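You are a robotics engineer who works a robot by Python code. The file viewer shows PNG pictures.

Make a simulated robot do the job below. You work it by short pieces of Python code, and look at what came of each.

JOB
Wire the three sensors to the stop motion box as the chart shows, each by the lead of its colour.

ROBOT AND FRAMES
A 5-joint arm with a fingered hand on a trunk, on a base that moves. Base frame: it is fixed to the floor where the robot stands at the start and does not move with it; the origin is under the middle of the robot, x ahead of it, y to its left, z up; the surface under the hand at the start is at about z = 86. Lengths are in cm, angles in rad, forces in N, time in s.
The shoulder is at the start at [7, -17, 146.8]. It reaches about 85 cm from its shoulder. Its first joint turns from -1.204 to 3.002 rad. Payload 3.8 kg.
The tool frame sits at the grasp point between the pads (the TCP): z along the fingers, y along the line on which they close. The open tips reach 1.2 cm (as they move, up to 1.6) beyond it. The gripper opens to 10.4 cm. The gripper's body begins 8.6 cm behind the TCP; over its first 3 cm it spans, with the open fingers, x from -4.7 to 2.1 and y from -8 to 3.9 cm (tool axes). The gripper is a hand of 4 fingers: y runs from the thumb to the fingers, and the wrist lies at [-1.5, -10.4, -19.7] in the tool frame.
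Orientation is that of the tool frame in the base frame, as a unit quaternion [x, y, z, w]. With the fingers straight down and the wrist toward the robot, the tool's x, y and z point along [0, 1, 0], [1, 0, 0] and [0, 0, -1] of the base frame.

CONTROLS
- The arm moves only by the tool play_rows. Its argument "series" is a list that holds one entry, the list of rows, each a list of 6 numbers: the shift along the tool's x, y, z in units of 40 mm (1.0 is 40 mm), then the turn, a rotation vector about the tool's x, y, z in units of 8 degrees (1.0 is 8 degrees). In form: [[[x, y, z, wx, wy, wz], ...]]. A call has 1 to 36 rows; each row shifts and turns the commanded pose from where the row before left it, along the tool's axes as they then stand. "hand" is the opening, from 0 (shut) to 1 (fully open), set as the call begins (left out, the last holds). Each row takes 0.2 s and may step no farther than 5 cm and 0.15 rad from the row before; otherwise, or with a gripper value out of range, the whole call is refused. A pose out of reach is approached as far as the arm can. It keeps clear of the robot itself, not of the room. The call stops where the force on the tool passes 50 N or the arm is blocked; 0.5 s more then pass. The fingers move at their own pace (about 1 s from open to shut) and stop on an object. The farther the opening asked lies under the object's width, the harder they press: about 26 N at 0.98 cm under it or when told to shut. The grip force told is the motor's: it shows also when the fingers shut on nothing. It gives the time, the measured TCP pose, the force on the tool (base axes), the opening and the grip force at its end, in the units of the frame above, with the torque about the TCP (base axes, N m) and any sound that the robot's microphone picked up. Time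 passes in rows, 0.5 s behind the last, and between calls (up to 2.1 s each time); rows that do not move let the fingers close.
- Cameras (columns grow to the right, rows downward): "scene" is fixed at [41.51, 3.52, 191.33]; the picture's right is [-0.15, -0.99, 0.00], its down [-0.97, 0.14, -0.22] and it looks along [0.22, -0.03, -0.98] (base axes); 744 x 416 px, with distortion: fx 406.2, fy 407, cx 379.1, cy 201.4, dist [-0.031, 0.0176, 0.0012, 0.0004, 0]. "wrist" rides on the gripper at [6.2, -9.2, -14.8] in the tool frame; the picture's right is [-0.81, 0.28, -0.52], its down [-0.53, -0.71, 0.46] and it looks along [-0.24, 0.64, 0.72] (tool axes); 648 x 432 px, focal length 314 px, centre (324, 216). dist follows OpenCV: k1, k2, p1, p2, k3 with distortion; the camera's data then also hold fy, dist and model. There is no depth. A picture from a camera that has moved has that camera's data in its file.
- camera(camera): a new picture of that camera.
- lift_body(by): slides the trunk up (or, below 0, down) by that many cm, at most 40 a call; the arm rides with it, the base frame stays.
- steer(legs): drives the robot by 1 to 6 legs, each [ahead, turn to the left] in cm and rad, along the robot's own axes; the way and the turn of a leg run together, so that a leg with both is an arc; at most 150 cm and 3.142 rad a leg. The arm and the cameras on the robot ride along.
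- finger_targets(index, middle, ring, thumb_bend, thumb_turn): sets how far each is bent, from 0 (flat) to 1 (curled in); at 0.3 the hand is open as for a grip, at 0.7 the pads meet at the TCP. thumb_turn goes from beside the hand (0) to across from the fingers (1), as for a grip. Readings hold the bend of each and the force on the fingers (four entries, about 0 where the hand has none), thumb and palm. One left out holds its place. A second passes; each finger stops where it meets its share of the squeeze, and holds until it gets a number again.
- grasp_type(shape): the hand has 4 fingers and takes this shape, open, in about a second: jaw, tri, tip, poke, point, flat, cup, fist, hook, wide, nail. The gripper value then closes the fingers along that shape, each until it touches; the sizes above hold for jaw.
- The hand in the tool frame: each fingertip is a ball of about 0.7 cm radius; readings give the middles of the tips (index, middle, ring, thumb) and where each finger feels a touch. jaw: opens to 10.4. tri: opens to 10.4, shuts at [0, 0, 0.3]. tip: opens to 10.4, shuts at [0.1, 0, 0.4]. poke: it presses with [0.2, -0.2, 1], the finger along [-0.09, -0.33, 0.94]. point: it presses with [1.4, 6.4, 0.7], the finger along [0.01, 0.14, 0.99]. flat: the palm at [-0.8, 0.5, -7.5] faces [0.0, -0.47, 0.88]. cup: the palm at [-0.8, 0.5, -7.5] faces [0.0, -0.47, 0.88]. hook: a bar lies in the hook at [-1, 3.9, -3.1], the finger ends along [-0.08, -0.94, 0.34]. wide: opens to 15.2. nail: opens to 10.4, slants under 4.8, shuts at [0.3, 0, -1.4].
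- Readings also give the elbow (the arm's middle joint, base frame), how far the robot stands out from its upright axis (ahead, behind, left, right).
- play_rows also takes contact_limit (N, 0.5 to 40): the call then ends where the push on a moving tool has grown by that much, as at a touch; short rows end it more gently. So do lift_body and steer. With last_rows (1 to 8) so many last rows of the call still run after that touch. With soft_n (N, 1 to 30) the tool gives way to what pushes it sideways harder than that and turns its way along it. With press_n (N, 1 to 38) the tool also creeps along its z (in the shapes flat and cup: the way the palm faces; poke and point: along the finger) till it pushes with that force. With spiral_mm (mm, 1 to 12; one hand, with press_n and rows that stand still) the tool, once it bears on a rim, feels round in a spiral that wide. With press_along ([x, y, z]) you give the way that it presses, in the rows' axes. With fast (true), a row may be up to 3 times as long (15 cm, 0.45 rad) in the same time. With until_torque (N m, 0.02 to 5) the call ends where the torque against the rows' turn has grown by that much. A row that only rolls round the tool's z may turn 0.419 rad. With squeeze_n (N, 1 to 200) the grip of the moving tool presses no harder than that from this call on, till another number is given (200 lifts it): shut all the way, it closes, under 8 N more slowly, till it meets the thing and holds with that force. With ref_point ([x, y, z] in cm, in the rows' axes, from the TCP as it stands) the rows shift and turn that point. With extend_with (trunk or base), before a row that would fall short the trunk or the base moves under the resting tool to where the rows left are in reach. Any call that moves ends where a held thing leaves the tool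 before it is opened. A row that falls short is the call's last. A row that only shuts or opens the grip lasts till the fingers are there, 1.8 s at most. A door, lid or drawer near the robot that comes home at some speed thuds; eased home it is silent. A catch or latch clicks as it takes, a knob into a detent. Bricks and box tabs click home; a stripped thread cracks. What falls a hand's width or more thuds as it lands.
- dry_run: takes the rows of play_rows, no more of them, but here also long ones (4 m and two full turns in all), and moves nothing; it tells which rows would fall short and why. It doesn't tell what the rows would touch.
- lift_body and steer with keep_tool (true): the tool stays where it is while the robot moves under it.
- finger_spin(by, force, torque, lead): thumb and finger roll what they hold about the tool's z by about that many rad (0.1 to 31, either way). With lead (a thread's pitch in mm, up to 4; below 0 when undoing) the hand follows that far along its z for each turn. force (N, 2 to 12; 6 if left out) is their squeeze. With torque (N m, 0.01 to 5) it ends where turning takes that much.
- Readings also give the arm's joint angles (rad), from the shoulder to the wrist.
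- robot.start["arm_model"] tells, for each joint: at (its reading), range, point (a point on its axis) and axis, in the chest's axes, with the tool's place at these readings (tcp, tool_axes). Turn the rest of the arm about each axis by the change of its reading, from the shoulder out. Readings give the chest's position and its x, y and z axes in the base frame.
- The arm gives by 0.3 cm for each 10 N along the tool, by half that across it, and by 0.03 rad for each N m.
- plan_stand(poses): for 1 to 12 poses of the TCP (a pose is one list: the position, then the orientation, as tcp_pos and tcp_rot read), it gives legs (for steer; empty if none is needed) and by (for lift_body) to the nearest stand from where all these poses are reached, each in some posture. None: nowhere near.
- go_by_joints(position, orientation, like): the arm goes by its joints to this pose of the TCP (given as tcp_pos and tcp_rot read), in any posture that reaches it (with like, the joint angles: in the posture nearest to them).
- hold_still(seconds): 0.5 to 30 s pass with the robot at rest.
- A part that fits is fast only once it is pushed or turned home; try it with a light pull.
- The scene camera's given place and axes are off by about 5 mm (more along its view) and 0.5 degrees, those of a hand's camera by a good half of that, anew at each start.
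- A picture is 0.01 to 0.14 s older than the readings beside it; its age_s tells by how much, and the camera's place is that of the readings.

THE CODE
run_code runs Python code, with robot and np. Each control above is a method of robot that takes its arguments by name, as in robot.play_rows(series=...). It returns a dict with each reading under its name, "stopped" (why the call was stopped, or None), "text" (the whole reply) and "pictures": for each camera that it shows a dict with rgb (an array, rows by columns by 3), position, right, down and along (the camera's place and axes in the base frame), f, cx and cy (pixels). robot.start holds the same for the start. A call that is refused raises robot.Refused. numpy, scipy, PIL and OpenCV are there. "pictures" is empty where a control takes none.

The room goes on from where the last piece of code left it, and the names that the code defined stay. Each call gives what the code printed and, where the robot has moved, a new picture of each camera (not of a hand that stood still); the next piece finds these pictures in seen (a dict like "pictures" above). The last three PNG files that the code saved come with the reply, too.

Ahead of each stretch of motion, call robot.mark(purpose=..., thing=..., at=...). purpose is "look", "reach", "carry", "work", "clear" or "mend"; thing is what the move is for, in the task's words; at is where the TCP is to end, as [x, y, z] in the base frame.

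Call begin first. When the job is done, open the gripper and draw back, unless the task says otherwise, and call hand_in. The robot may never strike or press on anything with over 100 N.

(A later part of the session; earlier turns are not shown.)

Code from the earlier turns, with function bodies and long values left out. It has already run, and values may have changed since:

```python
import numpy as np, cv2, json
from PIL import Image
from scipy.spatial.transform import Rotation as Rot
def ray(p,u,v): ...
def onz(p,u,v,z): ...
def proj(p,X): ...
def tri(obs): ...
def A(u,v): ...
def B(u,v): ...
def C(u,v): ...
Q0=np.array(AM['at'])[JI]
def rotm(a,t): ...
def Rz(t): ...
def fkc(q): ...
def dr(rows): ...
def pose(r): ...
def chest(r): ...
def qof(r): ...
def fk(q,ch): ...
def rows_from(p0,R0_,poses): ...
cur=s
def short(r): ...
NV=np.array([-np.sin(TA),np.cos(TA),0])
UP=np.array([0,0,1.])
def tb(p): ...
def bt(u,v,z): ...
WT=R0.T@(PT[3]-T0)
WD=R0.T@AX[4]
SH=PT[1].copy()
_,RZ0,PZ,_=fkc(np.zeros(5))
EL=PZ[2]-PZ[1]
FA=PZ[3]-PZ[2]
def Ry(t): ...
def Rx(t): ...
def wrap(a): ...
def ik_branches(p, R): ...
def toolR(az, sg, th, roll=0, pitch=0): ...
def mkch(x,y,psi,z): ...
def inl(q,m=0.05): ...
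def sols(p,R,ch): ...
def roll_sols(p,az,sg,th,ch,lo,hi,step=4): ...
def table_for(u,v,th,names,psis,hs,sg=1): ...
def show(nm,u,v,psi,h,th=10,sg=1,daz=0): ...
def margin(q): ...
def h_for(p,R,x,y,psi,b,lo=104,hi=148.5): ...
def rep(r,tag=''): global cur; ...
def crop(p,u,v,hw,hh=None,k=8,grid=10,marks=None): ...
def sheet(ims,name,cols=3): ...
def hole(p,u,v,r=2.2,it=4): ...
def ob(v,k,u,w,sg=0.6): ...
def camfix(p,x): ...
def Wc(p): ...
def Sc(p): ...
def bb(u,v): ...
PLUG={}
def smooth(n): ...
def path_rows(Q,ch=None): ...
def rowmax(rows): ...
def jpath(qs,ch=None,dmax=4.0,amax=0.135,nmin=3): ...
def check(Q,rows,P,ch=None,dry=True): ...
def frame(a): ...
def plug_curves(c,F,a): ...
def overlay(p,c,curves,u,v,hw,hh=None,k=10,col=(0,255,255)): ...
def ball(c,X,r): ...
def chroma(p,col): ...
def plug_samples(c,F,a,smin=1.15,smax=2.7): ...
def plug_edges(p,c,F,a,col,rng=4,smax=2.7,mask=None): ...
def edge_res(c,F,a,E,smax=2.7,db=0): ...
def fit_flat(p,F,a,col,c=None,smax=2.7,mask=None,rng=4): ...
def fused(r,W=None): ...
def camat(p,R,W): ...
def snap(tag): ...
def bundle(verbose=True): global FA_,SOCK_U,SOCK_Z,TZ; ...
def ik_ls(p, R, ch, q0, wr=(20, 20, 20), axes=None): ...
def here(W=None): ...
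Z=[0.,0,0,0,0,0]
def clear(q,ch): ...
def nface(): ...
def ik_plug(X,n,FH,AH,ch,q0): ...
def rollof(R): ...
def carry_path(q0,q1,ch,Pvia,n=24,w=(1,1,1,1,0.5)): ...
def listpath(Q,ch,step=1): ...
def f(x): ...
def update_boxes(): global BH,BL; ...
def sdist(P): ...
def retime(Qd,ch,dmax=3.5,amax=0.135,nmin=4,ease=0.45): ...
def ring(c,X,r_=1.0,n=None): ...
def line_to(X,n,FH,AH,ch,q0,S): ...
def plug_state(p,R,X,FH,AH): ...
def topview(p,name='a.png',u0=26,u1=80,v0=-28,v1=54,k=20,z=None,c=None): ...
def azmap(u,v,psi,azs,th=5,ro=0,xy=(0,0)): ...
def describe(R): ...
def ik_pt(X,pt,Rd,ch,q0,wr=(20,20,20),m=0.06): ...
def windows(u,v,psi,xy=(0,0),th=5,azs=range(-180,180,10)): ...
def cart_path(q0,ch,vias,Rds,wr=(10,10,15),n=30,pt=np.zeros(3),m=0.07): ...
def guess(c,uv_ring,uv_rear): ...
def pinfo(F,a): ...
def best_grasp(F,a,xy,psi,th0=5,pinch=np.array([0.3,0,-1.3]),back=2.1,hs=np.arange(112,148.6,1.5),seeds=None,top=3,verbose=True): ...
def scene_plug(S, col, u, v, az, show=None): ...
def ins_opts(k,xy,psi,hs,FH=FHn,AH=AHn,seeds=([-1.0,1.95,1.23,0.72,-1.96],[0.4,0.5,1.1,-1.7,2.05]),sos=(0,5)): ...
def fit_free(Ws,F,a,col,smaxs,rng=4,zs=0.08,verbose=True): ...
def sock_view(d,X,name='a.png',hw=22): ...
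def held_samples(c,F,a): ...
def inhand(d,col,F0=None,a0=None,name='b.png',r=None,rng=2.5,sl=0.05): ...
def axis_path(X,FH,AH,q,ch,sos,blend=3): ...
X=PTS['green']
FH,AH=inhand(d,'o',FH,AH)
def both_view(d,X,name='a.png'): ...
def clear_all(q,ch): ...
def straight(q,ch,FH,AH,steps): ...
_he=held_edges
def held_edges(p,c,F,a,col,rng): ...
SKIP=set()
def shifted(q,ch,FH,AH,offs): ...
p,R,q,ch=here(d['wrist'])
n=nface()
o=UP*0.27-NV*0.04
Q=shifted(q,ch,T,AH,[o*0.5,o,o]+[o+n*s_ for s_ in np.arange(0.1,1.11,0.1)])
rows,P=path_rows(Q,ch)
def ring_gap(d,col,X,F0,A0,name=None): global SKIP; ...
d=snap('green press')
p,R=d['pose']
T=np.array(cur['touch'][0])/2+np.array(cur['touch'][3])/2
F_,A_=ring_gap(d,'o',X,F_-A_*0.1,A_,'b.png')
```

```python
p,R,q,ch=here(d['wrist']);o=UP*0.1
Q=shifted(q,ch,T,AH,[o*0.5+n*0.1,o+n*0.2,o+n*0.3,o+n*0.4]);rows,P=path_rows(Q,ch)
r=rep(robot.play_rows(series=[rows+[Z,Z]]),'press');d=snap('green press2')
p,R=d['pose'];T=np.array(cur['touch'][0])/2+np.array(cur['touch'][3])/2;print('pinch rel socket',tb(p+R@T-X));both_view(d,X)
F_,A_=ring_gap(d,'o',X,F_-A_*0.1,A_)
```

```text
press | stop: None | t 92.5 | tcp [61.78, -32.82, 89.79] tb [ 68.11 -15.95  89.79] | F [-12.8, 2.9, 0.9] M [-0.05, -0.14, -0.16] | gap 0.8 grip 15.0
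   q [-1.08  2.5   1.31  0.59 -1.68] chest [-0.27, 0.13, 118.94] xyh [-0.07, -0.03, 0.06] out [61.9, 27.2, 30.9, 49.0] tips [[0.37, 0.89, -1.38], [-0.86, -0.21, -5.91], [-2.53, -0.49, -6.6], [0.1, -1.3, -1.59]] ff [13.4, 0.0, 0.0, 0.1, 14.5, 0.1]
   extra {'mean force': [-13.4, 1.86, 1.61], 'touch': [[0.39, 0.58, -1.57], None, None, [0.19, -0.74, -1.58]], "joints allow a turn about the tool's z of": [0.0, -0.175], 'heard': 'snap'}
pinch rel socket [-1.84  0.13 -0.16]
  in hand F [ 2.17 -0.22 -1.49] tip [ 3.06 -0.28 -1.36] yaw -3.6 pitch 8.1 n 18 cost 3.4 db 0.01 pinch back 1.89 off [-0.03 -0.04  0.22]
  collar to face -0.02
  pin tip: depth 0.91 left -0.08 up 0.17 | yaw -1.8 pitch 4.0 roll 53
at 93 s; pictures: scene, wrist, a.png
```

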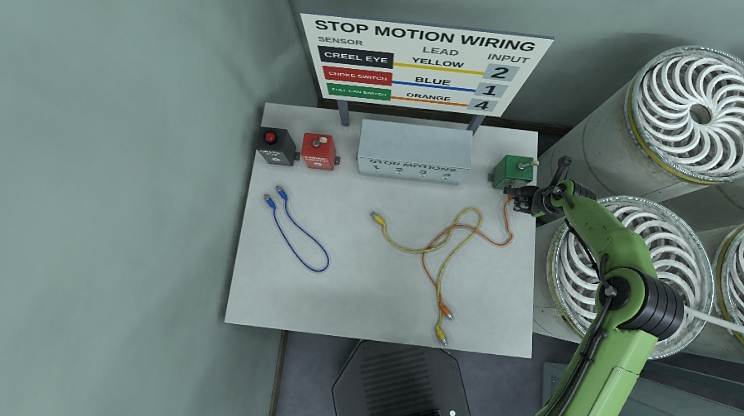

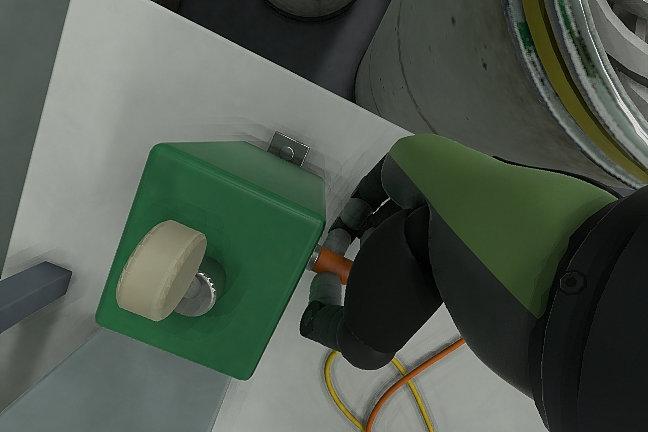

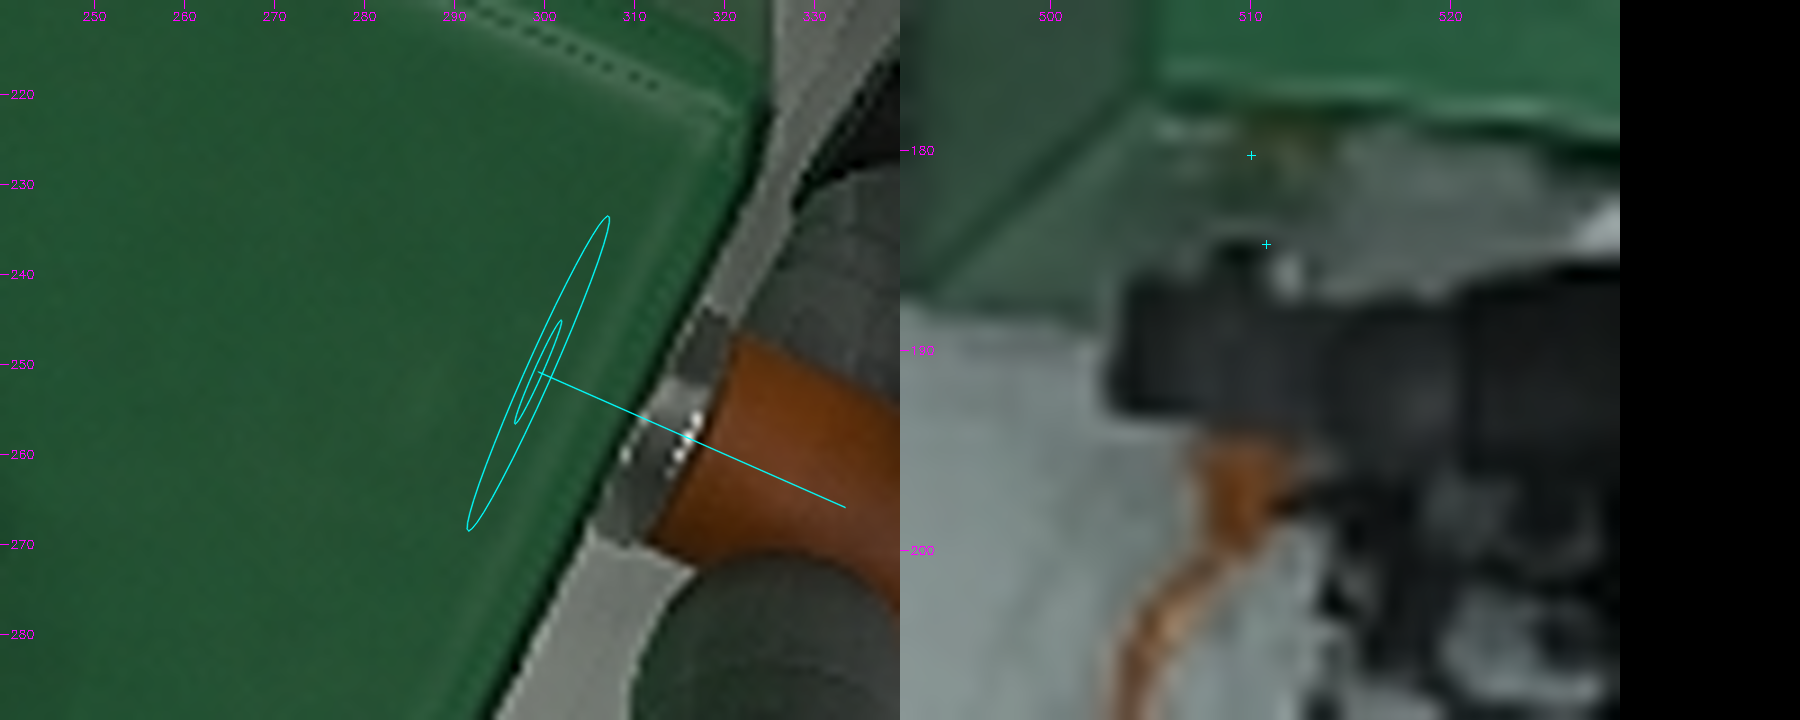

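```python
p,R,q,ch=here(d['wrist'])
Q=shifted(q,ch,T,AH,[-n*0.25,-n*0.5,-n*0.68,-n*0.8]);rows,P=path_rows(Q,ch)
robot.mark(purpose='work',thing='try the orange plug with a light pull',at=[float(x) for x in P[-1][0]])
r=rep(robot.play_rows(series=[rows+[Z,Z]]),'pull');d=snap('green pull')
p,R=d['pose'];print('axial force',np.array(r['mean force'])@n);both_view(d,X)
F_,A_=ring_gap(d,'o',X,F_+A_*0.2,A_)
```

```text
pull | stop: None | t 94.0 | tcp [61.62, -32.77, 89.7] tb [ 67.95 -15.94  89.7 ] | F [1.0, 0.6, -0.2] M [-0.04, -0.02, 0.03] | gap 0.76 grip 14.8
   q [-1.06  2.48  1.34  0.57 -1.71] chest [0.1, 0.05, 118.9] xyh [-0.06, -0.03, 0.062] out [61.4, 27.2, 30.9, 49.3] tips [[0.37, 0.89, -1.38], [-0.86, -0.21, -5.91], [-2.53, -0.49, -6.6], [0.27, -1.28, -1.48]] ff [12.7, 0.1, 0.1, 0.0, 13.8, 0.1]
   extra {'mean force': [-0.09, 0.37, 0.77], 'touch': [[0.4, 0.5, -1.54], None, None, [0.32, -0.77, -1.55]], "joints allow a turn about the tool's z of": [0.0, -0.175]}
axial force -0.18025873832761552
  in hand F [ 2.41 -0.18 -1.41] tip [ 3.3  -0.19 -1.28] yaw -1.0 pitch 7.8 n 21 cost 6.6 db 0.13 pinch back 2.06 off [-0.03 -0.02  0.2 ]
  collar to face -0.07
  pin tip: depth 0.97 left -0.05 up 0.11 | yaw -3.1 pitch 2.6 roll 53
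at 94 s; pictures: scene, wrist, a.png
```

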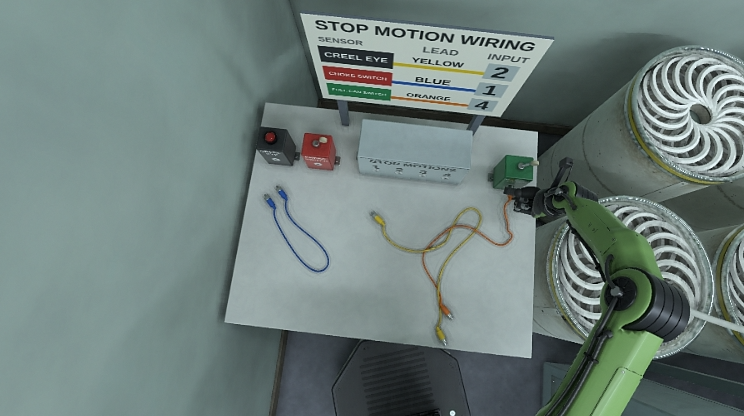

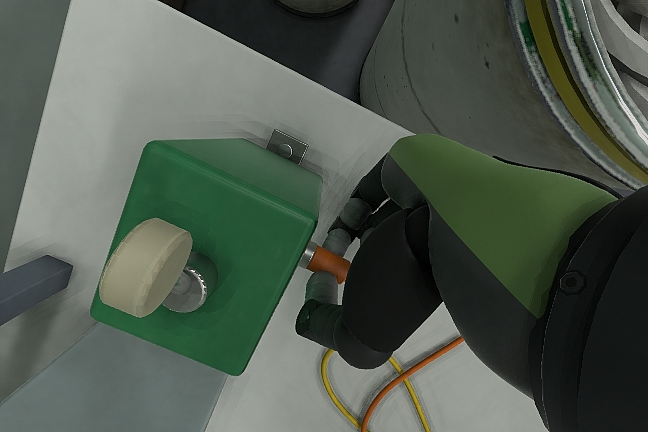

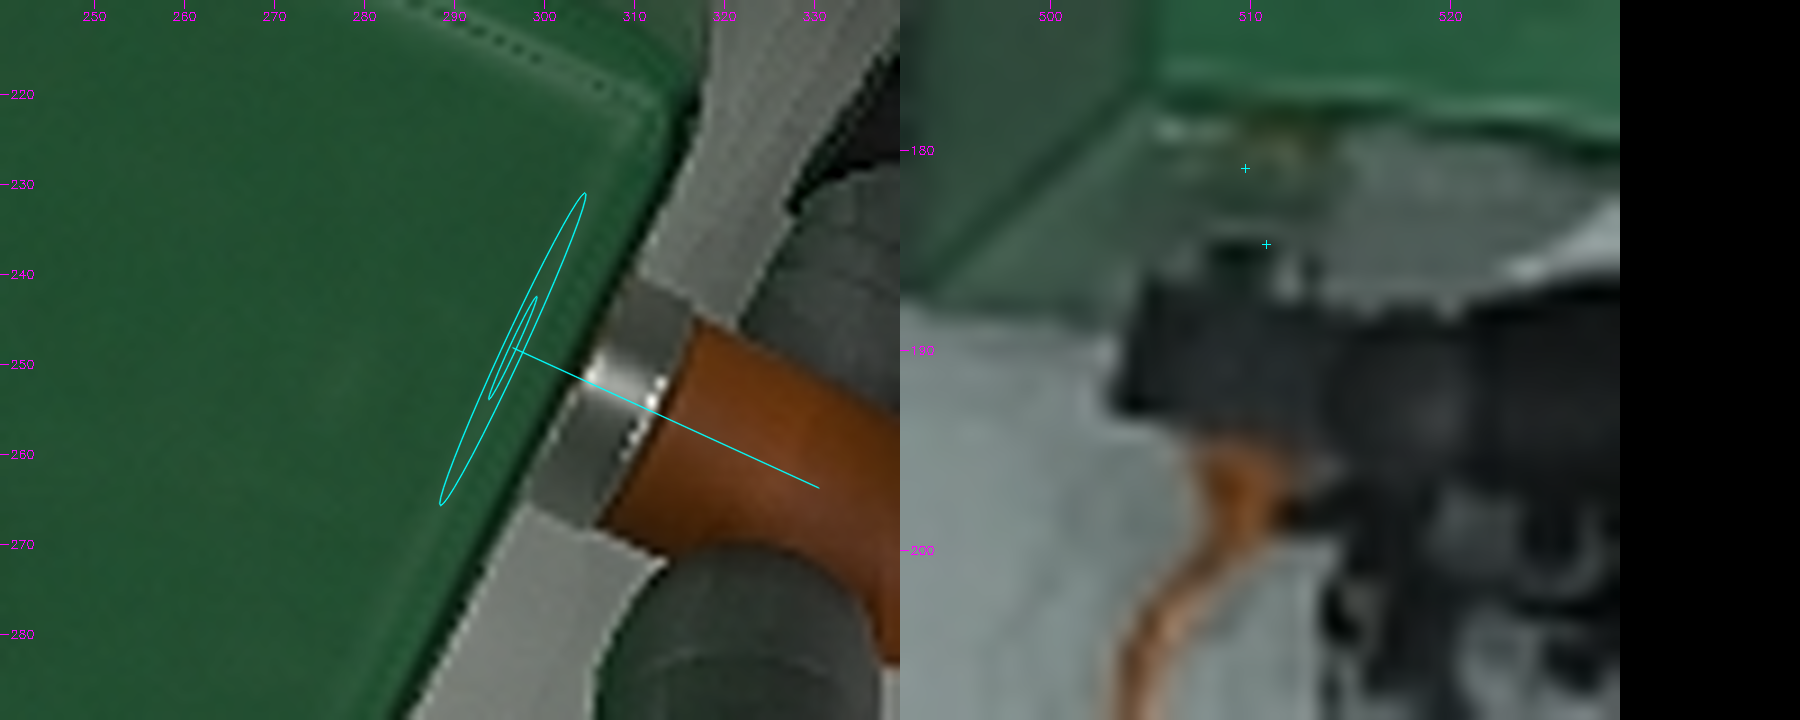

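```python
p,R,q,ch=here(d['wrist'])
Q=shifted(q,ch,T,AH,[-n*0.1,-n*0.2]);rows,P=path_rows(Q,ch)
r=rep(robot.play_rows(series=[rows+[Z,Z,Z]]),'pull');d=snap('green pull2')
print('axial force',np.array(r['mean force'])@n);F_,A_=ring_gap(d,'o',X,F_+A_*0.1,A_)
```

```text
pull | stop: None | t 95.0 | tcp [61.52, -32.95, 89.91] tb [ 67.9  -16.14  89.91] | F [4.7, 0.4, 1.2] M [-0.03, 0.05, 0.1] | gap 0.75 grip 14.9
   q [-1.05  2.48  1.34  0.58 -1.7 ] chest [-0.01, -0.04, 118.79] xyh [-0.07, -0.03, 0.062] out [61.4, 27.2, 30.9, 49.5] tips [[0.37, 0.89, -1.38], [-0.86, -0.21, -5.91], [-2.53, -0.49, -6.6], [0.42, -1.39, -1.45]] ff [12.8, 0.0, 0.0, 0.0, 14.2, 0.0]
   extra {'mean force': [4.57, 0.46, 0.91], 'touch': [[0.39, 0.47, -1.47], None, None, [0.43, -0.93, -1.55]], "joints allow a turn about the tool's z of": [0.0, -0.175]}
axial force 4.306958567601255
  in hand F [ 2.43 -0.24 -1.29] tip [ 3.31 -0.26 -1.11] yaw -1.3 pitch 11.7 n 22 cost 4.9 db -0.04 pinch back 2.02 off [-0.05 -0.04  0.24]
  collar to face -0.03
  pin tip: depth 0.93 left -0.09 up 0.09 | yaw -0.1 pitch 0.1 roll 54
at 95 s; pictures: scene, wrist
```

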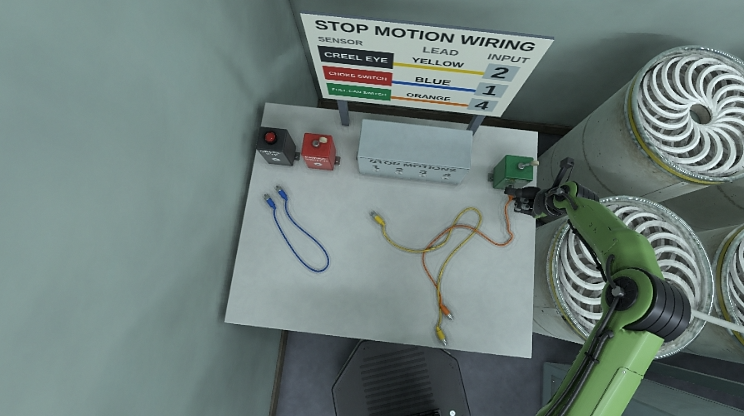

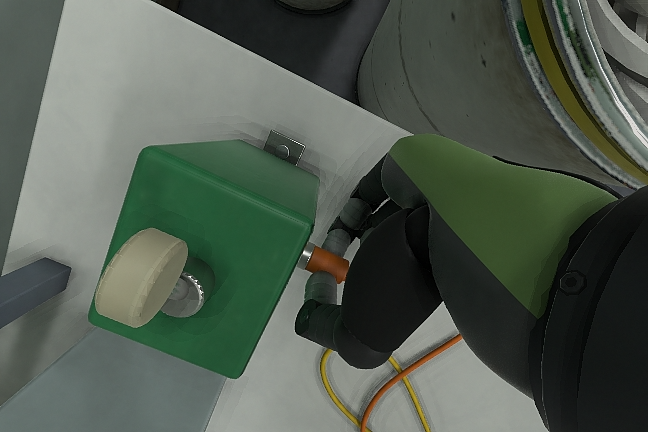

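```python
def retreat(d,dist=4.0,back=1.5,n_=5):
    p,R,q,ch=here(d['wrist']);n=nface();z=-R[:,2];z=z-n*(z@n);z/=np.linalg.norm(z)
    t=np.linspace(0,1,n_+1)[1:];t=0.5*t+0.5*t*t*(3-2*t)
    Q=shifted(q,ch,np.array([0.3,0,-1.45]),R.T@n,[z*dist*x-n*back*x*x for x in t]);rows,P=path_rows(Q,ch);check(Q,rows,P,ch,dry=False);return rows,P
rows,P=retreat(d,4.0,2.5)
```

```text
rows 5 max [1.22 0.04] min clear (1.13, 8) min margin 0.09 tcp z min 89.9
at 95 s; pictures: none, as the robot has not moved
```

```python
robot.mark(purpose='clear',thing='orange lead plug in the full can switch',at=[float(x) for x in P[-1][0]+UP*9])
r=rep(robot.play_rows(series=[[Z,Z]+rows],hand=0.26,squeeze_n=10),'release');d=snap('green released')
r=rep(robot.lift_body(by=9.0),'up');d2=snap('green up');topview(d2['scene']);Image.fromarray(crop(d['W'],290,280,90,70,8,20)).save('b.png')
```

```text
release | stop: None | t 98.3 | tcp [58.07, -35.29, 92.2] tb [ 65.16 -19.29  92.2 ] | F [-1.2, 0.3, -1.3] M [0.01, 0.02, 0.02] | gap 2.75 grip 0.1
   q [-0.94  2.28  1.4   0.65 -1.83] chest [-0.06, -0.02, 118.79] xyh [-0.07, -0.03, 0.06] out [56.9, 27.2, 30.9, 54.8] tips [[0.34, 2.14, -1.33], [-0.93, -0.42, -4.74], [-2.47, -0.72, -5.55], [0.29, -2.2, -1.49]] ff [0.0, 0.0, 0.0, 0.1, 0.1, 0.0]
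   extra {"joints allow a turn about the tool's z of": [0.0, -0.349]}
up | stop: None | t 99.9 | tcp [58.02, -35.26, 101.15] tb [ 65.1  -19.27 101.15] | F [-0.5, -0.8, 0.1] M [-0.01, -0.01, 0.04] | gap 2.75 grip 0.1
   q [-0.94  2.27  1.4   0.66 -1.83] chest [0.01, -0.07, 127.76] xyh [-0.07, -0.03, 0.06] out [56.8, 27.2, 30.9, 55.0] tips [[0.34, 2.14, -1.33], [-0.93, -0.42, -4.74], [-2.47, -0.72, -5.55], [0.29, -2.2, -1.49]] ff [0.1, 0.0, 0.0, 0.0, 0.0, 0.0]
at 100 s; pictures: scene, wrist, a.png, b.png
```

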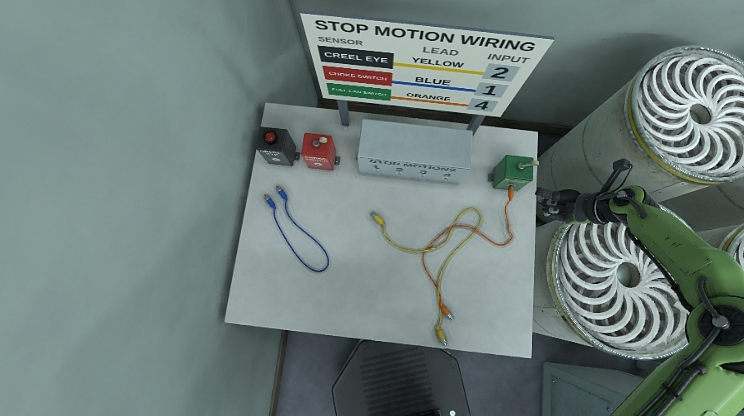

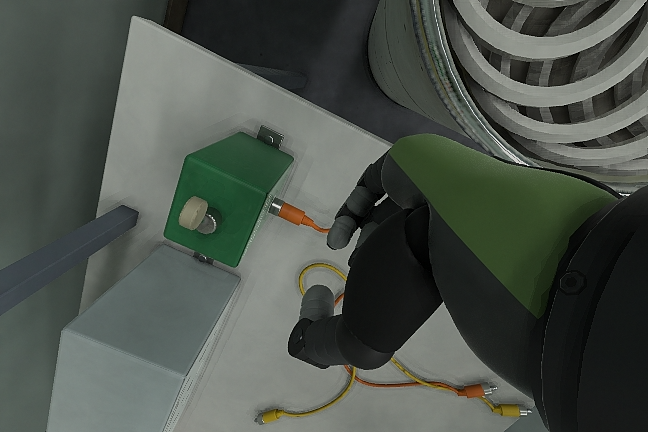

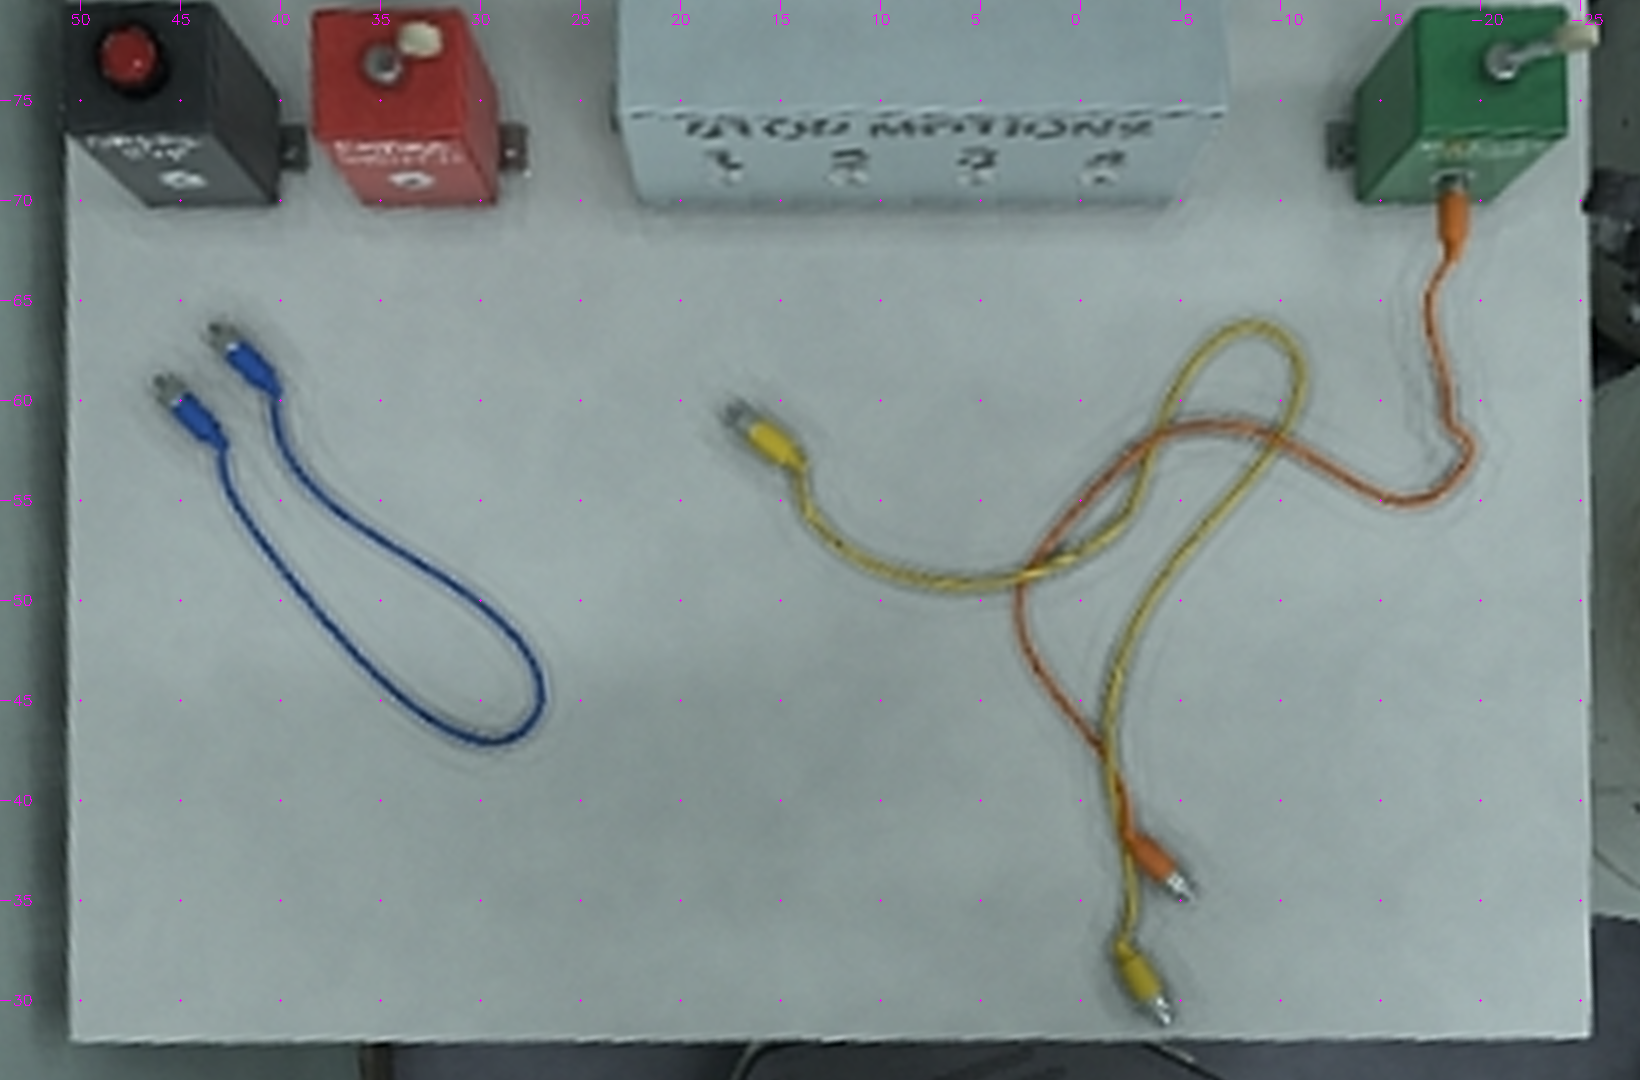

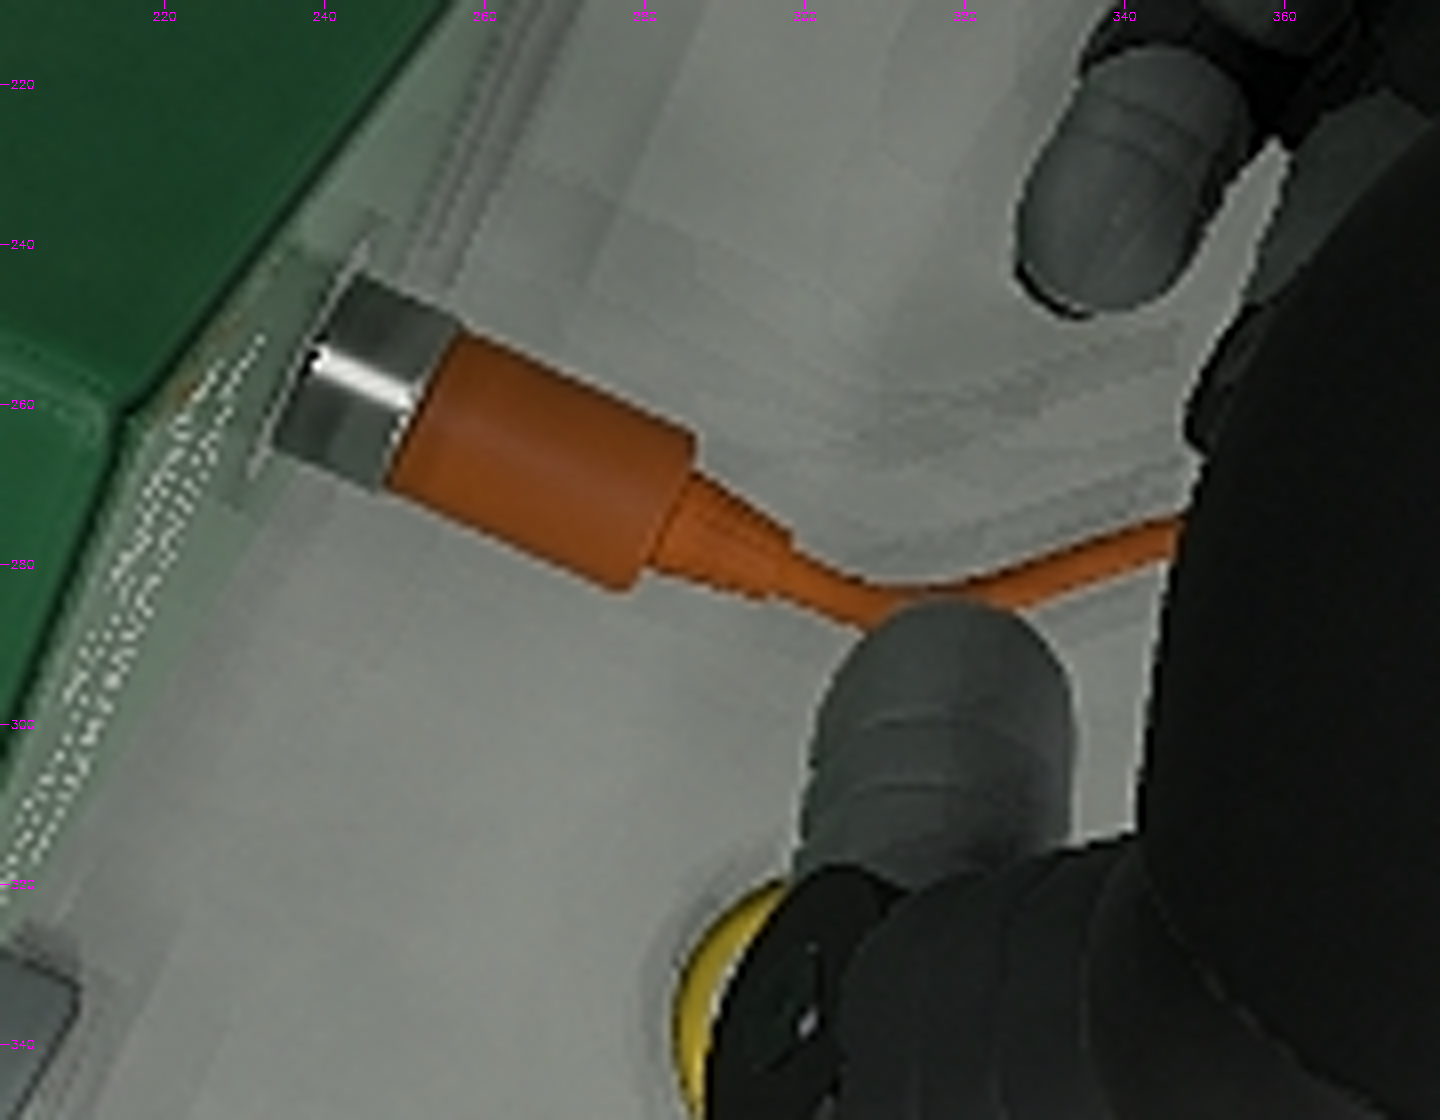

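```python
S_=d2['scene'];PLUG['o1']=scene_plug(S_,'o',36.7,-4,-132);PLUG['y2']=scene_plug(S_,'y',31,-3.1,-145);PLUG['y1']=scene_plug(S_,'y',58.2,15.8,57)
FHn=np.array([2.4,-0.15,-1.15]);AHn=np.array([np.cos(.15),0,np.sin(.15)])
for psi in(17,20,23,26):
    print('== psi',psi)
    best_grasp(*PLUG['y2'],(0,0),psi,top=1,hs=np.arange(116,132,0.5),th0=7);best_grasp(*PLUG['o1'],(0,0),psi,top=1,hs=np.arange(116,132,0.5),th0=7)
    ins_opts('in2',(0,0),psi,[112,116,120,124,130,134],FHn,AHn,seeds=([-1.0,2.3,1.3,0.5,-1.6],[0.6,0.2,1.1,-1.7,2.05]),sos=(-0.4,5));ins_opts('in4',(0,0),psi,[118,122],FHn,AHn,seeds=([-1.0,2.3,1.3,0.5,-1.6],),sos=(-0.4,5))
```

```text
scene centre [36.73 -3.9 ] az -133.1 misfit 0.04
  scene centre [30.75 -3.22] az -148.5 misfit 0.01
  scene centre [58.18 15.84] az 52.0 misfit 0.01
== psi 17
Traceback (most recent call last):
  File "code67", line 6, in <module>
    best_grasp(*PLUG['y2'],(0,0),psi,top=1,hs=np.arange(116,132,0.5),th0=7);best_grasp(*PLUG['o1'],(0,0),psi,top=1,hs=np.arange(116,132,0.5),th0=7)
    ~~~~~~~~~~^^^^^^^^^^^^^^^^^^^^^^^^^^^^^^^^^^^^^^^^^^^^^^^^^^^^^^^^^^^^^
  File "code43", line 6, in best_grasp
    for q0,e in sols(X-Rd@pinch,Rd,ch_):
                ~~~~^^^^^^^^^^^^^^^^^^^
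  File "code6", line 53, in sols
    return ik_branches(ch[1].T@(p-ch[0]),ch[1].T@R)
  File "code6", line 20, in ik_branches
    if abs(sn)>1: return []
       ^^^^^^^^^
ValueError: The truth value of an array with more than one element is ambiguous. Use a.any() or a.all()
at 100 s; pictures: none, as the robot has not moved
```

```python
_K=dict(L1=np.linalg.norm(EL),L2=np.linalg.norm(FA),a1=np.arctan2(EL[0],-EL[2]),a2=np.arctan2(FA[0],-FA[2]))
def ik_branches(p,R):
    r=p+R@WT-SH; w=R@WD; d=np.linalg.norm(r);L1,L2=_K['L1'],_K['L2']
    c=(d*d-L1*L1-L2*L2)/(2*L1*L2)
    if abs(c)>1: return []
    j4=np.arccos(c)+_K['a1']-_K['a2'];v=EL+Ry(-j4)@FA;sn=r[1]/v[2]
    if abs(sn)>1: return []
    out=[]
    for j2 in (np.arcsin(sn),np.pi-np.arcsin(sn)):
        v2=Rx(-j2)@v;j1=wrap(np.arctan2(r[0],-r[2])-np.arctan2(v2[0],-v2[2]))
        M=Ry(-j1)@Rx(-j2)@Ry(-j4); wl=M.T@w;j6=np.arctan2(wl[0],-wl[2]); res=np.arcsin(wl[1])
        N=(M@Ry(-j6)).T@R@RZ0.T;j7=-np.arctan2(N[1,0]-N[0,1],N[0,0]+N[1,1]);out.append((np.array([j1,j2,j4,j6,j7]),res))
    return out
print(ik_branches(*fkc(Q0)[:2])[1],Q0)
for psi in(17,20,23,26):
    print('== psi',psi)
    best_grasp(*PLUG['y2'],(0,0),psi,top=1,hs=np.arange(116,132,0.5),th0=7);best_grasp(*PLUG['o1'],(0,0),psi,top=1,hs=np.arange(116,132,0.5),th0=7)
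    ins_opts('in2',(0,0),psi,[112,116,120,124,130,134],FHn,AHn,seeds=([-1.0,2.3,1.3,0.5,-1.6],[0.6,0.2,1.1,-1.7,2.05]),sos=(-0.4,5));ins_opts('in4',(0,0),psi,[118,122],FHn,AHn,seeds=([-1.0,2.3,1.3,0.5,-1.6],),sos=(-0.4,5))
```

```text
(array([-0.93,  2.4 ,  2.34, -0.77,  2.4 ]), np.float64(8.144802565035642e-05)) [-0.93  2.4   2.34 -0.77  2.4 ]
== psi 17
   psi 17 cost 0.0 h 121.0 [-1.02  2.26  2.35  0.12  0.93] err(roll,th,yaw) [ 0.    0.01 -0.01] margin 0.13
   psi 17 cost 0.4 h 120.5 [-1.01  2.43  2.1   0.49  0.81] err(roll,th,yaw) [-0.19  0.58 -0.53] margin 0.14
      in2 psi 17 h 130 [ 0.73  0.16  1.1  -1.76  2.11] roll [33, 34] margin 0.12
      in2 psi 17 h 134 [ 0.71  0.15  0.99 -1.63  2.11] roll [33, 34] margin 0.24
      in4 psi 17 h 118 [-0.97  2.43  1.5   0.45 -1.54] roll [59, 67] margin 0.13
      in4 psi 17 h 122 [-1.08  2.5   1.47  0.4  -1.51] roll [53, 59] margin 0.07
== psi 20
   psi 20 cost 1.4 h 123.5 [-1.09  2.14  2.31  0.09  0.89] err(roll,th,yaw) [-1.05  0.8   2.59] margin 0.06
   psi 20 cost 1.2 h 123.5 [-1.09  2.32  2.06  0.44  0.78] err(roll,th,yaw) [-1.08  0.47  1.81] margin 0.06
      in2 psi 20 h 130 [ 0.71  0.21  1.13 -1.79  2.13] roll [31, 31] margin 0.08
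      in2 psi 20 h 134 [ 0.69  0.2   1.02 -1.66  2.14] roll [31, 32] margin 0.21
      in4 psi 20 h 118 [-0.93  2.28  1.52  0.45 -1.61] roll [64, 75] margin 0.22
      in4 psi 20 h 122 [-1.05  2.37  1.49  0.39 -1.57] roll [57, 65] margin 0.10
== psi 23
   psi 23 cost 16.3 h 127.5 [-1.09  1.2   2.39 -0.26  0.36] err(roll,th,yaw) [ -8.84 -20.13  30.97] margin 0.06
   psi 23 cost 8.9 h 127.0 [-1.09  1.88  2.16  0.11  0.69] err(roll,th,yaw) [ -3.14 -10.    21.99] margin 0.06
      in2 psi 23 h 130 [ 0.69  0.26  1.15 -1.83  2.15] roll [28, 28] margin 0.05
      in2 psi 23 h 134 [ 0.66  0.25  1.05 -1.7   2.16] roll [28, 29] margin 0.17
      in4 psi 23 h 118 [-0.88  2.11  1.52  0.47 -1.69] roll [70, 85] margin 0.28
      in4 psi 23 h 122 [-1.01  2.22  1.5   0.39 -1.64] roll [62, 72] margin 0.15
== psi 26
   psi 26 cost 18.4 h 130.5 [-1.06  0.81  2.36 -0.38  0.12] err(roll,th,yaw) [ -5.23 -24.98  41.44] margin 0.09
   psi 26 cost 13.5 h 129.0 [-1.09  1.61  2.12  0.1   0.61] err(roll,th,yaw) [ -7.45 -13.09  30.54] margin 0.06
      in2 psi 26 h 112 [-0.81  2.39  1.58  0.42 -1.38] roll [66, 75] margin 0.18
      in2 psi 26 h 116 [-0.92  2.45  1.55  0.38 -1.36] roll [61, 67] margin 0.11
      in2 psi 26 h 120 [-1.03  2.52  1.5   0.35 -1.33] roll [56, 60] margin 0.05
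      in2 psi 26 h 134 [ 0.64  0.3   1.07 -1.73  2.18] roll [26, 26] margin 0.14
      in4 psi 26 h 118 [-0.81  1.92  1.5   0.52 -1.78] roll [78, 99] margin 0.34
      in4 psi 26 h 122 [-0.95  2.06  1.5   0.42 -1.72] roll [67, 82] margin 0.20
at 100 s; pictures: none, as the robot has not moved
```

```python
F,a=PLUG['y2'];p,R,q,ch=here(d2['wrist'])
o=best_grasp(F,a,ch[0][:2],17,top=1,hs=np.arange(119,123,0.25),th0=7);hg,qg=o[0][1:3];p1=fk(qg,ch)[0]
AH=np.array([1.,0,0]);Qc=carry_path(q,qg,ch,[(0.5,(p+p1)/2+UP*1.0)],n=26);listpath(Qc,ch,4)
Q,rows,P=retime(Qc,ch,dmax=3.5,amax=0.14);check(Q,rows,P,ch)
```

```text
psi 17 cost 0.0 h 120.8 [-1.01  2.27  2.35  0.12  0.94] err(roll,th,yaw) [ 0.    0.03 -0.04] margin 0.14
[-0.94  2.27  1.4   0.66 -1.83] tb [ 65.04 -19.3  101.21] az -11 el 4 clear (4.75, 8)
[-0.88  2.16  1.54  0.72 -1.6 ] tb [ 59.7  -17.79 100.32] az -21 el -12 clear (7.92, 12)
[-0.86  2.05  1.66  0.81 -1.15] tb [ 54.36 -16.23  99.21] az -42 el -37 clear (8.3, 12)
[-0.84  2.06  1.77  0.86 -0.3 ] tb [ 48.99 -14.64  97.94] az -106 el -45 clear (10.79, 21)
[-0.87  2.17  1.9   0.75  0.45] tb [ 43.52 -13.12  96.59] az -141 el -15 clear (10.57, 14)
[-0.92  2.26  2.05  0.57  0.83] tb [ 38.04 -11.63  95.02] az -153 el 3 clear (9.26, 14)
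[-0.98  2.34  2.26  0.27  0.97] tb [ 32.56 -10.32  93.36] az -158 el 8 clear (7.89, 6)
rows 25 max [3.47 0.14] min clear (4.75, 8) min margin 0.14 tcp z min 92.6
every row is in reach
at 100 s; pictures: scene, wrist
```

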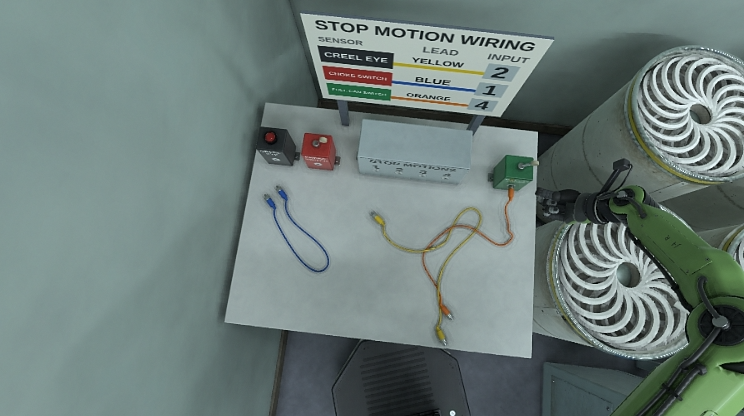

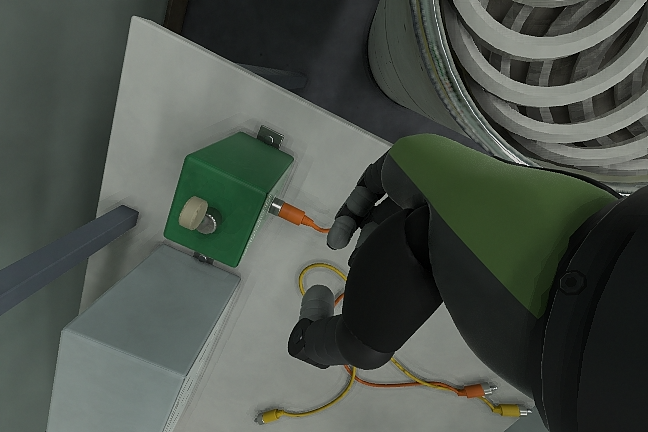

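```python
robot.mark(purpose='reach',thing='yellow lead plug',at=[float(x) for x in F-a*2.1-UP*1.3])
r=rep(robot.play_rows(series=[rows]),'swing');da=snap('y2 a')
if r['stopped'] is None: rep(robot.steer(legs=[[0,float(np.radians(17)-cur['robot x, y, heading'][2])]]),'turn')
d=snap('y2 b')
TZ=86.08
def fit_plug(Ws,F,a,col,smax=2.7,show=True):
    F,a=fit_flat(Ws[-1],F,a,col,smax=smax,rng=6);Fs=[]
    F,a=fit_free(Ws,F,a,col,[2.7]*(len(Ws)-1)+[smax],zs=0.12)
    if show:
        ims=[]
        for W in Ws:
            c=Wc(W);u,v=proj(c,F-a*1.5)[0];ims.append(overlay(W,c,plug_curves(c,F,a),u,v,45,40,9))
        sheet(ims,'b.png')
    return F,a
fit_plug([da['W']],F,a,'y',show=False);fit_plug([d['W']],F,a,'y',show=False);F,a=fit_plug([da['W'],d['W']],F,a,'y')
```

```text
swing | stop: None | t 105.5 | tcp [26.28, -17.35, 92.6] tb [ 29.84 -10.06  92.6 ] | F [-0.6, -0.6, -0.2] M [-0.01, 0.02, -0.02] | gap 2.75 grip 0.1
   q [-1.01  2.27  2.35  0.12  0.94] chest [0.07, 0.13, 127.98] xyh [-0.07, -0.03, 0.06] out [35.6, 27.2, 30.9, 51.0] tips [[0.34, 2.14, -1.33], [-0.93, -0.42, -4.74], [-2.47, -0.72, -5.55], [0.29, -2.2, -1.49]] ff [0.0, 0.1, 0.0, 0.1, 0.0, 0.1]
   extra {"joints allow a turn about the tool's z of": [0.175, 0.0]}
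turn | stop: None | t 106.7 | tcp [29.82, -10.19, 92.62] tb [31.43 -2.23 92.62] | F [-0.2, -1.2, -0.2] M [-0.01, 0.01, -0.04] | gap 2.75 grip 0.0
   q [-1.01  2.27  2.35  0.12  0.94] chest [0.08, 0.17, 127.98] xyh [-0.31, -0.1, 0.307] out [35.7, 27.2, 30.9, 50.9] tips [[0.34, 2.14, -1.33], [-0.93, -0.42, -4.74], [-2.47, -0.72, -5.55], [0.29, -2.2, -1.49]] ff [0.0, 0.0, 0.0, 0.0, 0.0, 0.0]
  fit [ 27.55 -11.35  86.77] az -163.6 n 21 rms 0.23 db -0.12
  free fit centre [30.74 -3.18] az -145.6 front z 86.87 pitch 5.6 cost 7.7 [21]
  fit [ 27.62 -11.35  86.77] az -163.6 n 27 rms 0.07 db -0.41
  free fit centre [30.8  -2.86] az -148.5 front z 86.09 pitch 1.0 cost 8.2 [27]
  fit [ 27.62 -11.35  86.77] az -163.6 n 27 rms 0.07 db -0.41
  free fit centre [30.85 -3.06] az -149.3 front z 86.63 pitch 0.9 cost 47.7 [21, 27]
at 107 s; pictures: scene, wrist, b.png
```

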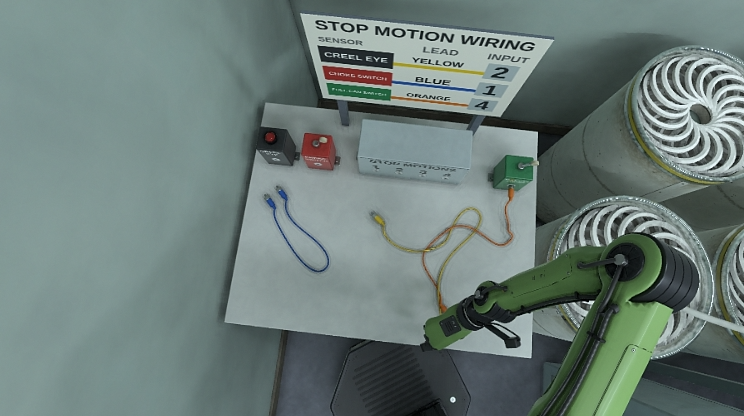

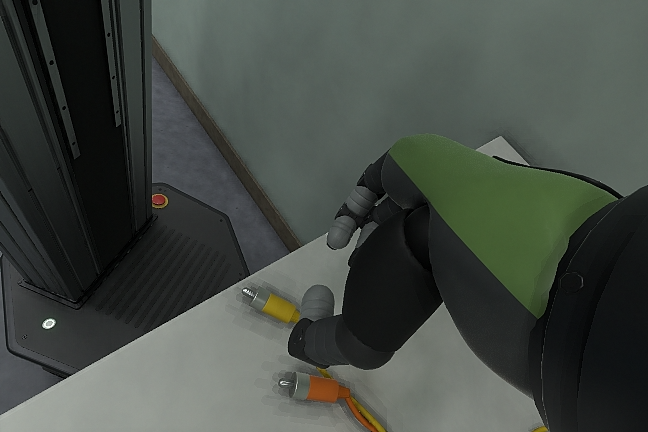

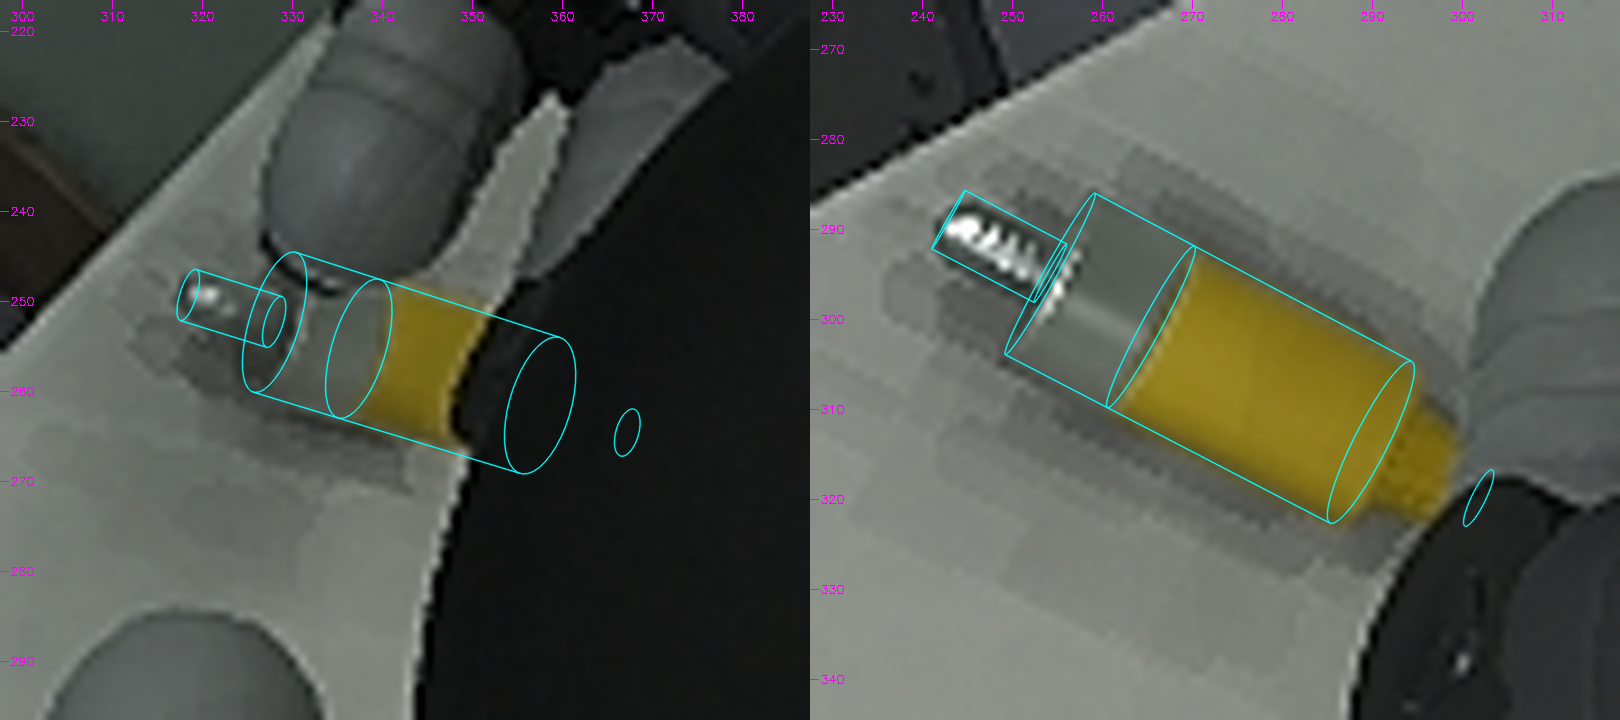

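```python
PIN=np.array([0.33,-0.08,-1.43])
def aim_grasp(d,F,a,th0=7,back=2.1,hwin=2.0):
    # small correction at the present height; returns rows and how far the trunk must then sink
    p,R,q,ch=here(d['wrist']);X=F-a*back;az=np.arctan2(a[1],a[0]);Rd=toolR(az,1,np.radians(th0));dz0=X[2]-(p+R@PIN)[2];best=None
    for dz in np.arange(dz0-hwin,dz0+hwin+.01,0.25):
        c2=(ch[0]+[0,0,dz],ch[1]);qq=ik_pt(X,PIN,Rd,c2,q,(20,8,6),m=0.05);p1,R1=fk(qq,c2);er=Rot.from_matrix(Rd.T@R1).as_rotvec(degrees=True)
        cost=np.linalg.norm(er*[1,.4,.3])+0.6*abs(dz-dz0)+50*np.linalg.norm(p1+R1@PIN-X)
        if best is None or cost<best[0]: best=(cost,dz,qq,er)
    _,dz,qq,er=best;print('  aim: sink %.2f'%dz,qq,'err',er,'shift',fk(qq,ch)[0]-p)
    Q,rows,P=jpath([q,qq],ch,nmin=2);return rows,dz
def touch_down(steps=7,st=0.1,lim=2.0):
    p,R,q,ch=here();Q=[q]
    for i in range(steps): Q.append(ik_pt(p+R@PIN-UP*st*(i+1),PIN,R,ch,Q[-1],(20,10,8),m=0.03))
    return rep(robot.play_rows(series=[path_rows(Q,ch)[0]],contact_limit=lim),'touch')
def pinch_state(d,F,a):
    p,R=d['pose'];T=np.array(cur['fingertips']);mid=p+R@((T[0]+T[3])/2)
    print('  pinch behind front %.2f side %.2f z %.2f'%((F-mid)@a,np.cross(a,mid-F)[2],mid[2]),describe(R),pinfo(F,a))
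F,a=fit_flat(d['W'],F,a,'y');rows,dz=aim_grasp(d,F,a)
rep(robot.play_rows(series=[rows],hand=0.25),'aim');rep(robot.lift_body(by=float(dz+0.6)),'down');d=snap('y2 low')
F,a=fit_flat(d['W'],F,a,'y',smax=2.3);pinch_state(d,F,a)
c=Wc(d['W']);sheet([overlay(d['W'],c,plug_curves(c,F,a),315,290,75,75,7)],'b.png')
```

```text
fit [ 27.63 -11.35  86.77] az -163.6 n 27 rms 0.07 db -0.40
  aim: sink -6.58 [-1.04  2.23  2.34  0.1   0.91] err [ 0.   -0.16  0.15] shift [-0.11 -0.37 -0.75]
aim | stop: None | t 107.4 | tcp [29.64, -10.8, 91.76] tb [31.42 -2.87 91.76] | F [-0.4, -0.1, -0.2] M [0.0, 0.01, -0.03] | gap 2.62 grip 0.1
   q [-1.04  2.23  2.35  0.1   0.91] chest [-0.01, -0.06, 128.06] xyh [-0.31, -0.1, 0.307] out [34.9, 27.2, 30.9, 51.9] tips [[0.32, 2.01, -1.36], [-0.93, -0.42, -4.74], [-2.47, -0.72, -5.55], [0.32, -2.1, -1.4]] ff [0.1, 0.1, 0.0, 0.0, 0.1, 0.1]
   extra {"joints allow a turn about the tool's z of": [0.0, 0.0]}
down | stop: None | t 108.7 | tcp [29.62, -10.55, 85.93] tb [31.33 -2.63 85.93] | F [0.9, 0.2, 0.1] M [0.01, 0.02, 0.02] | gap 2.62 grip 0.1
   q [-1.04  2.23  2.35  0.09  0.91] chest [-0.01, -0.0, 122.02] xyh [-0.31, -0.1, 0.307] out [34.9, 27.2, 30.9, 51.8] tips [[0.31, 2.01, -1.3], [-0.93, -0.42, -4.74], [-2.47, -0.72, -5.55], [0.32, -2.1, -1.4]] ff [0.0, 0.1, 0.0, 0.0, 0.0, 0.0]
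  fit [ 27.69 -11.33  86.77] az -163.7 n 27 rms 0.28 db -0.30
  pinch behind front 1.94 side -0.04 z 87.35 [-148.9    6.5    0. ] centre [30.95 -3.11] az -148.9
at 109 s; pictures: scene, wrist, b.png
```

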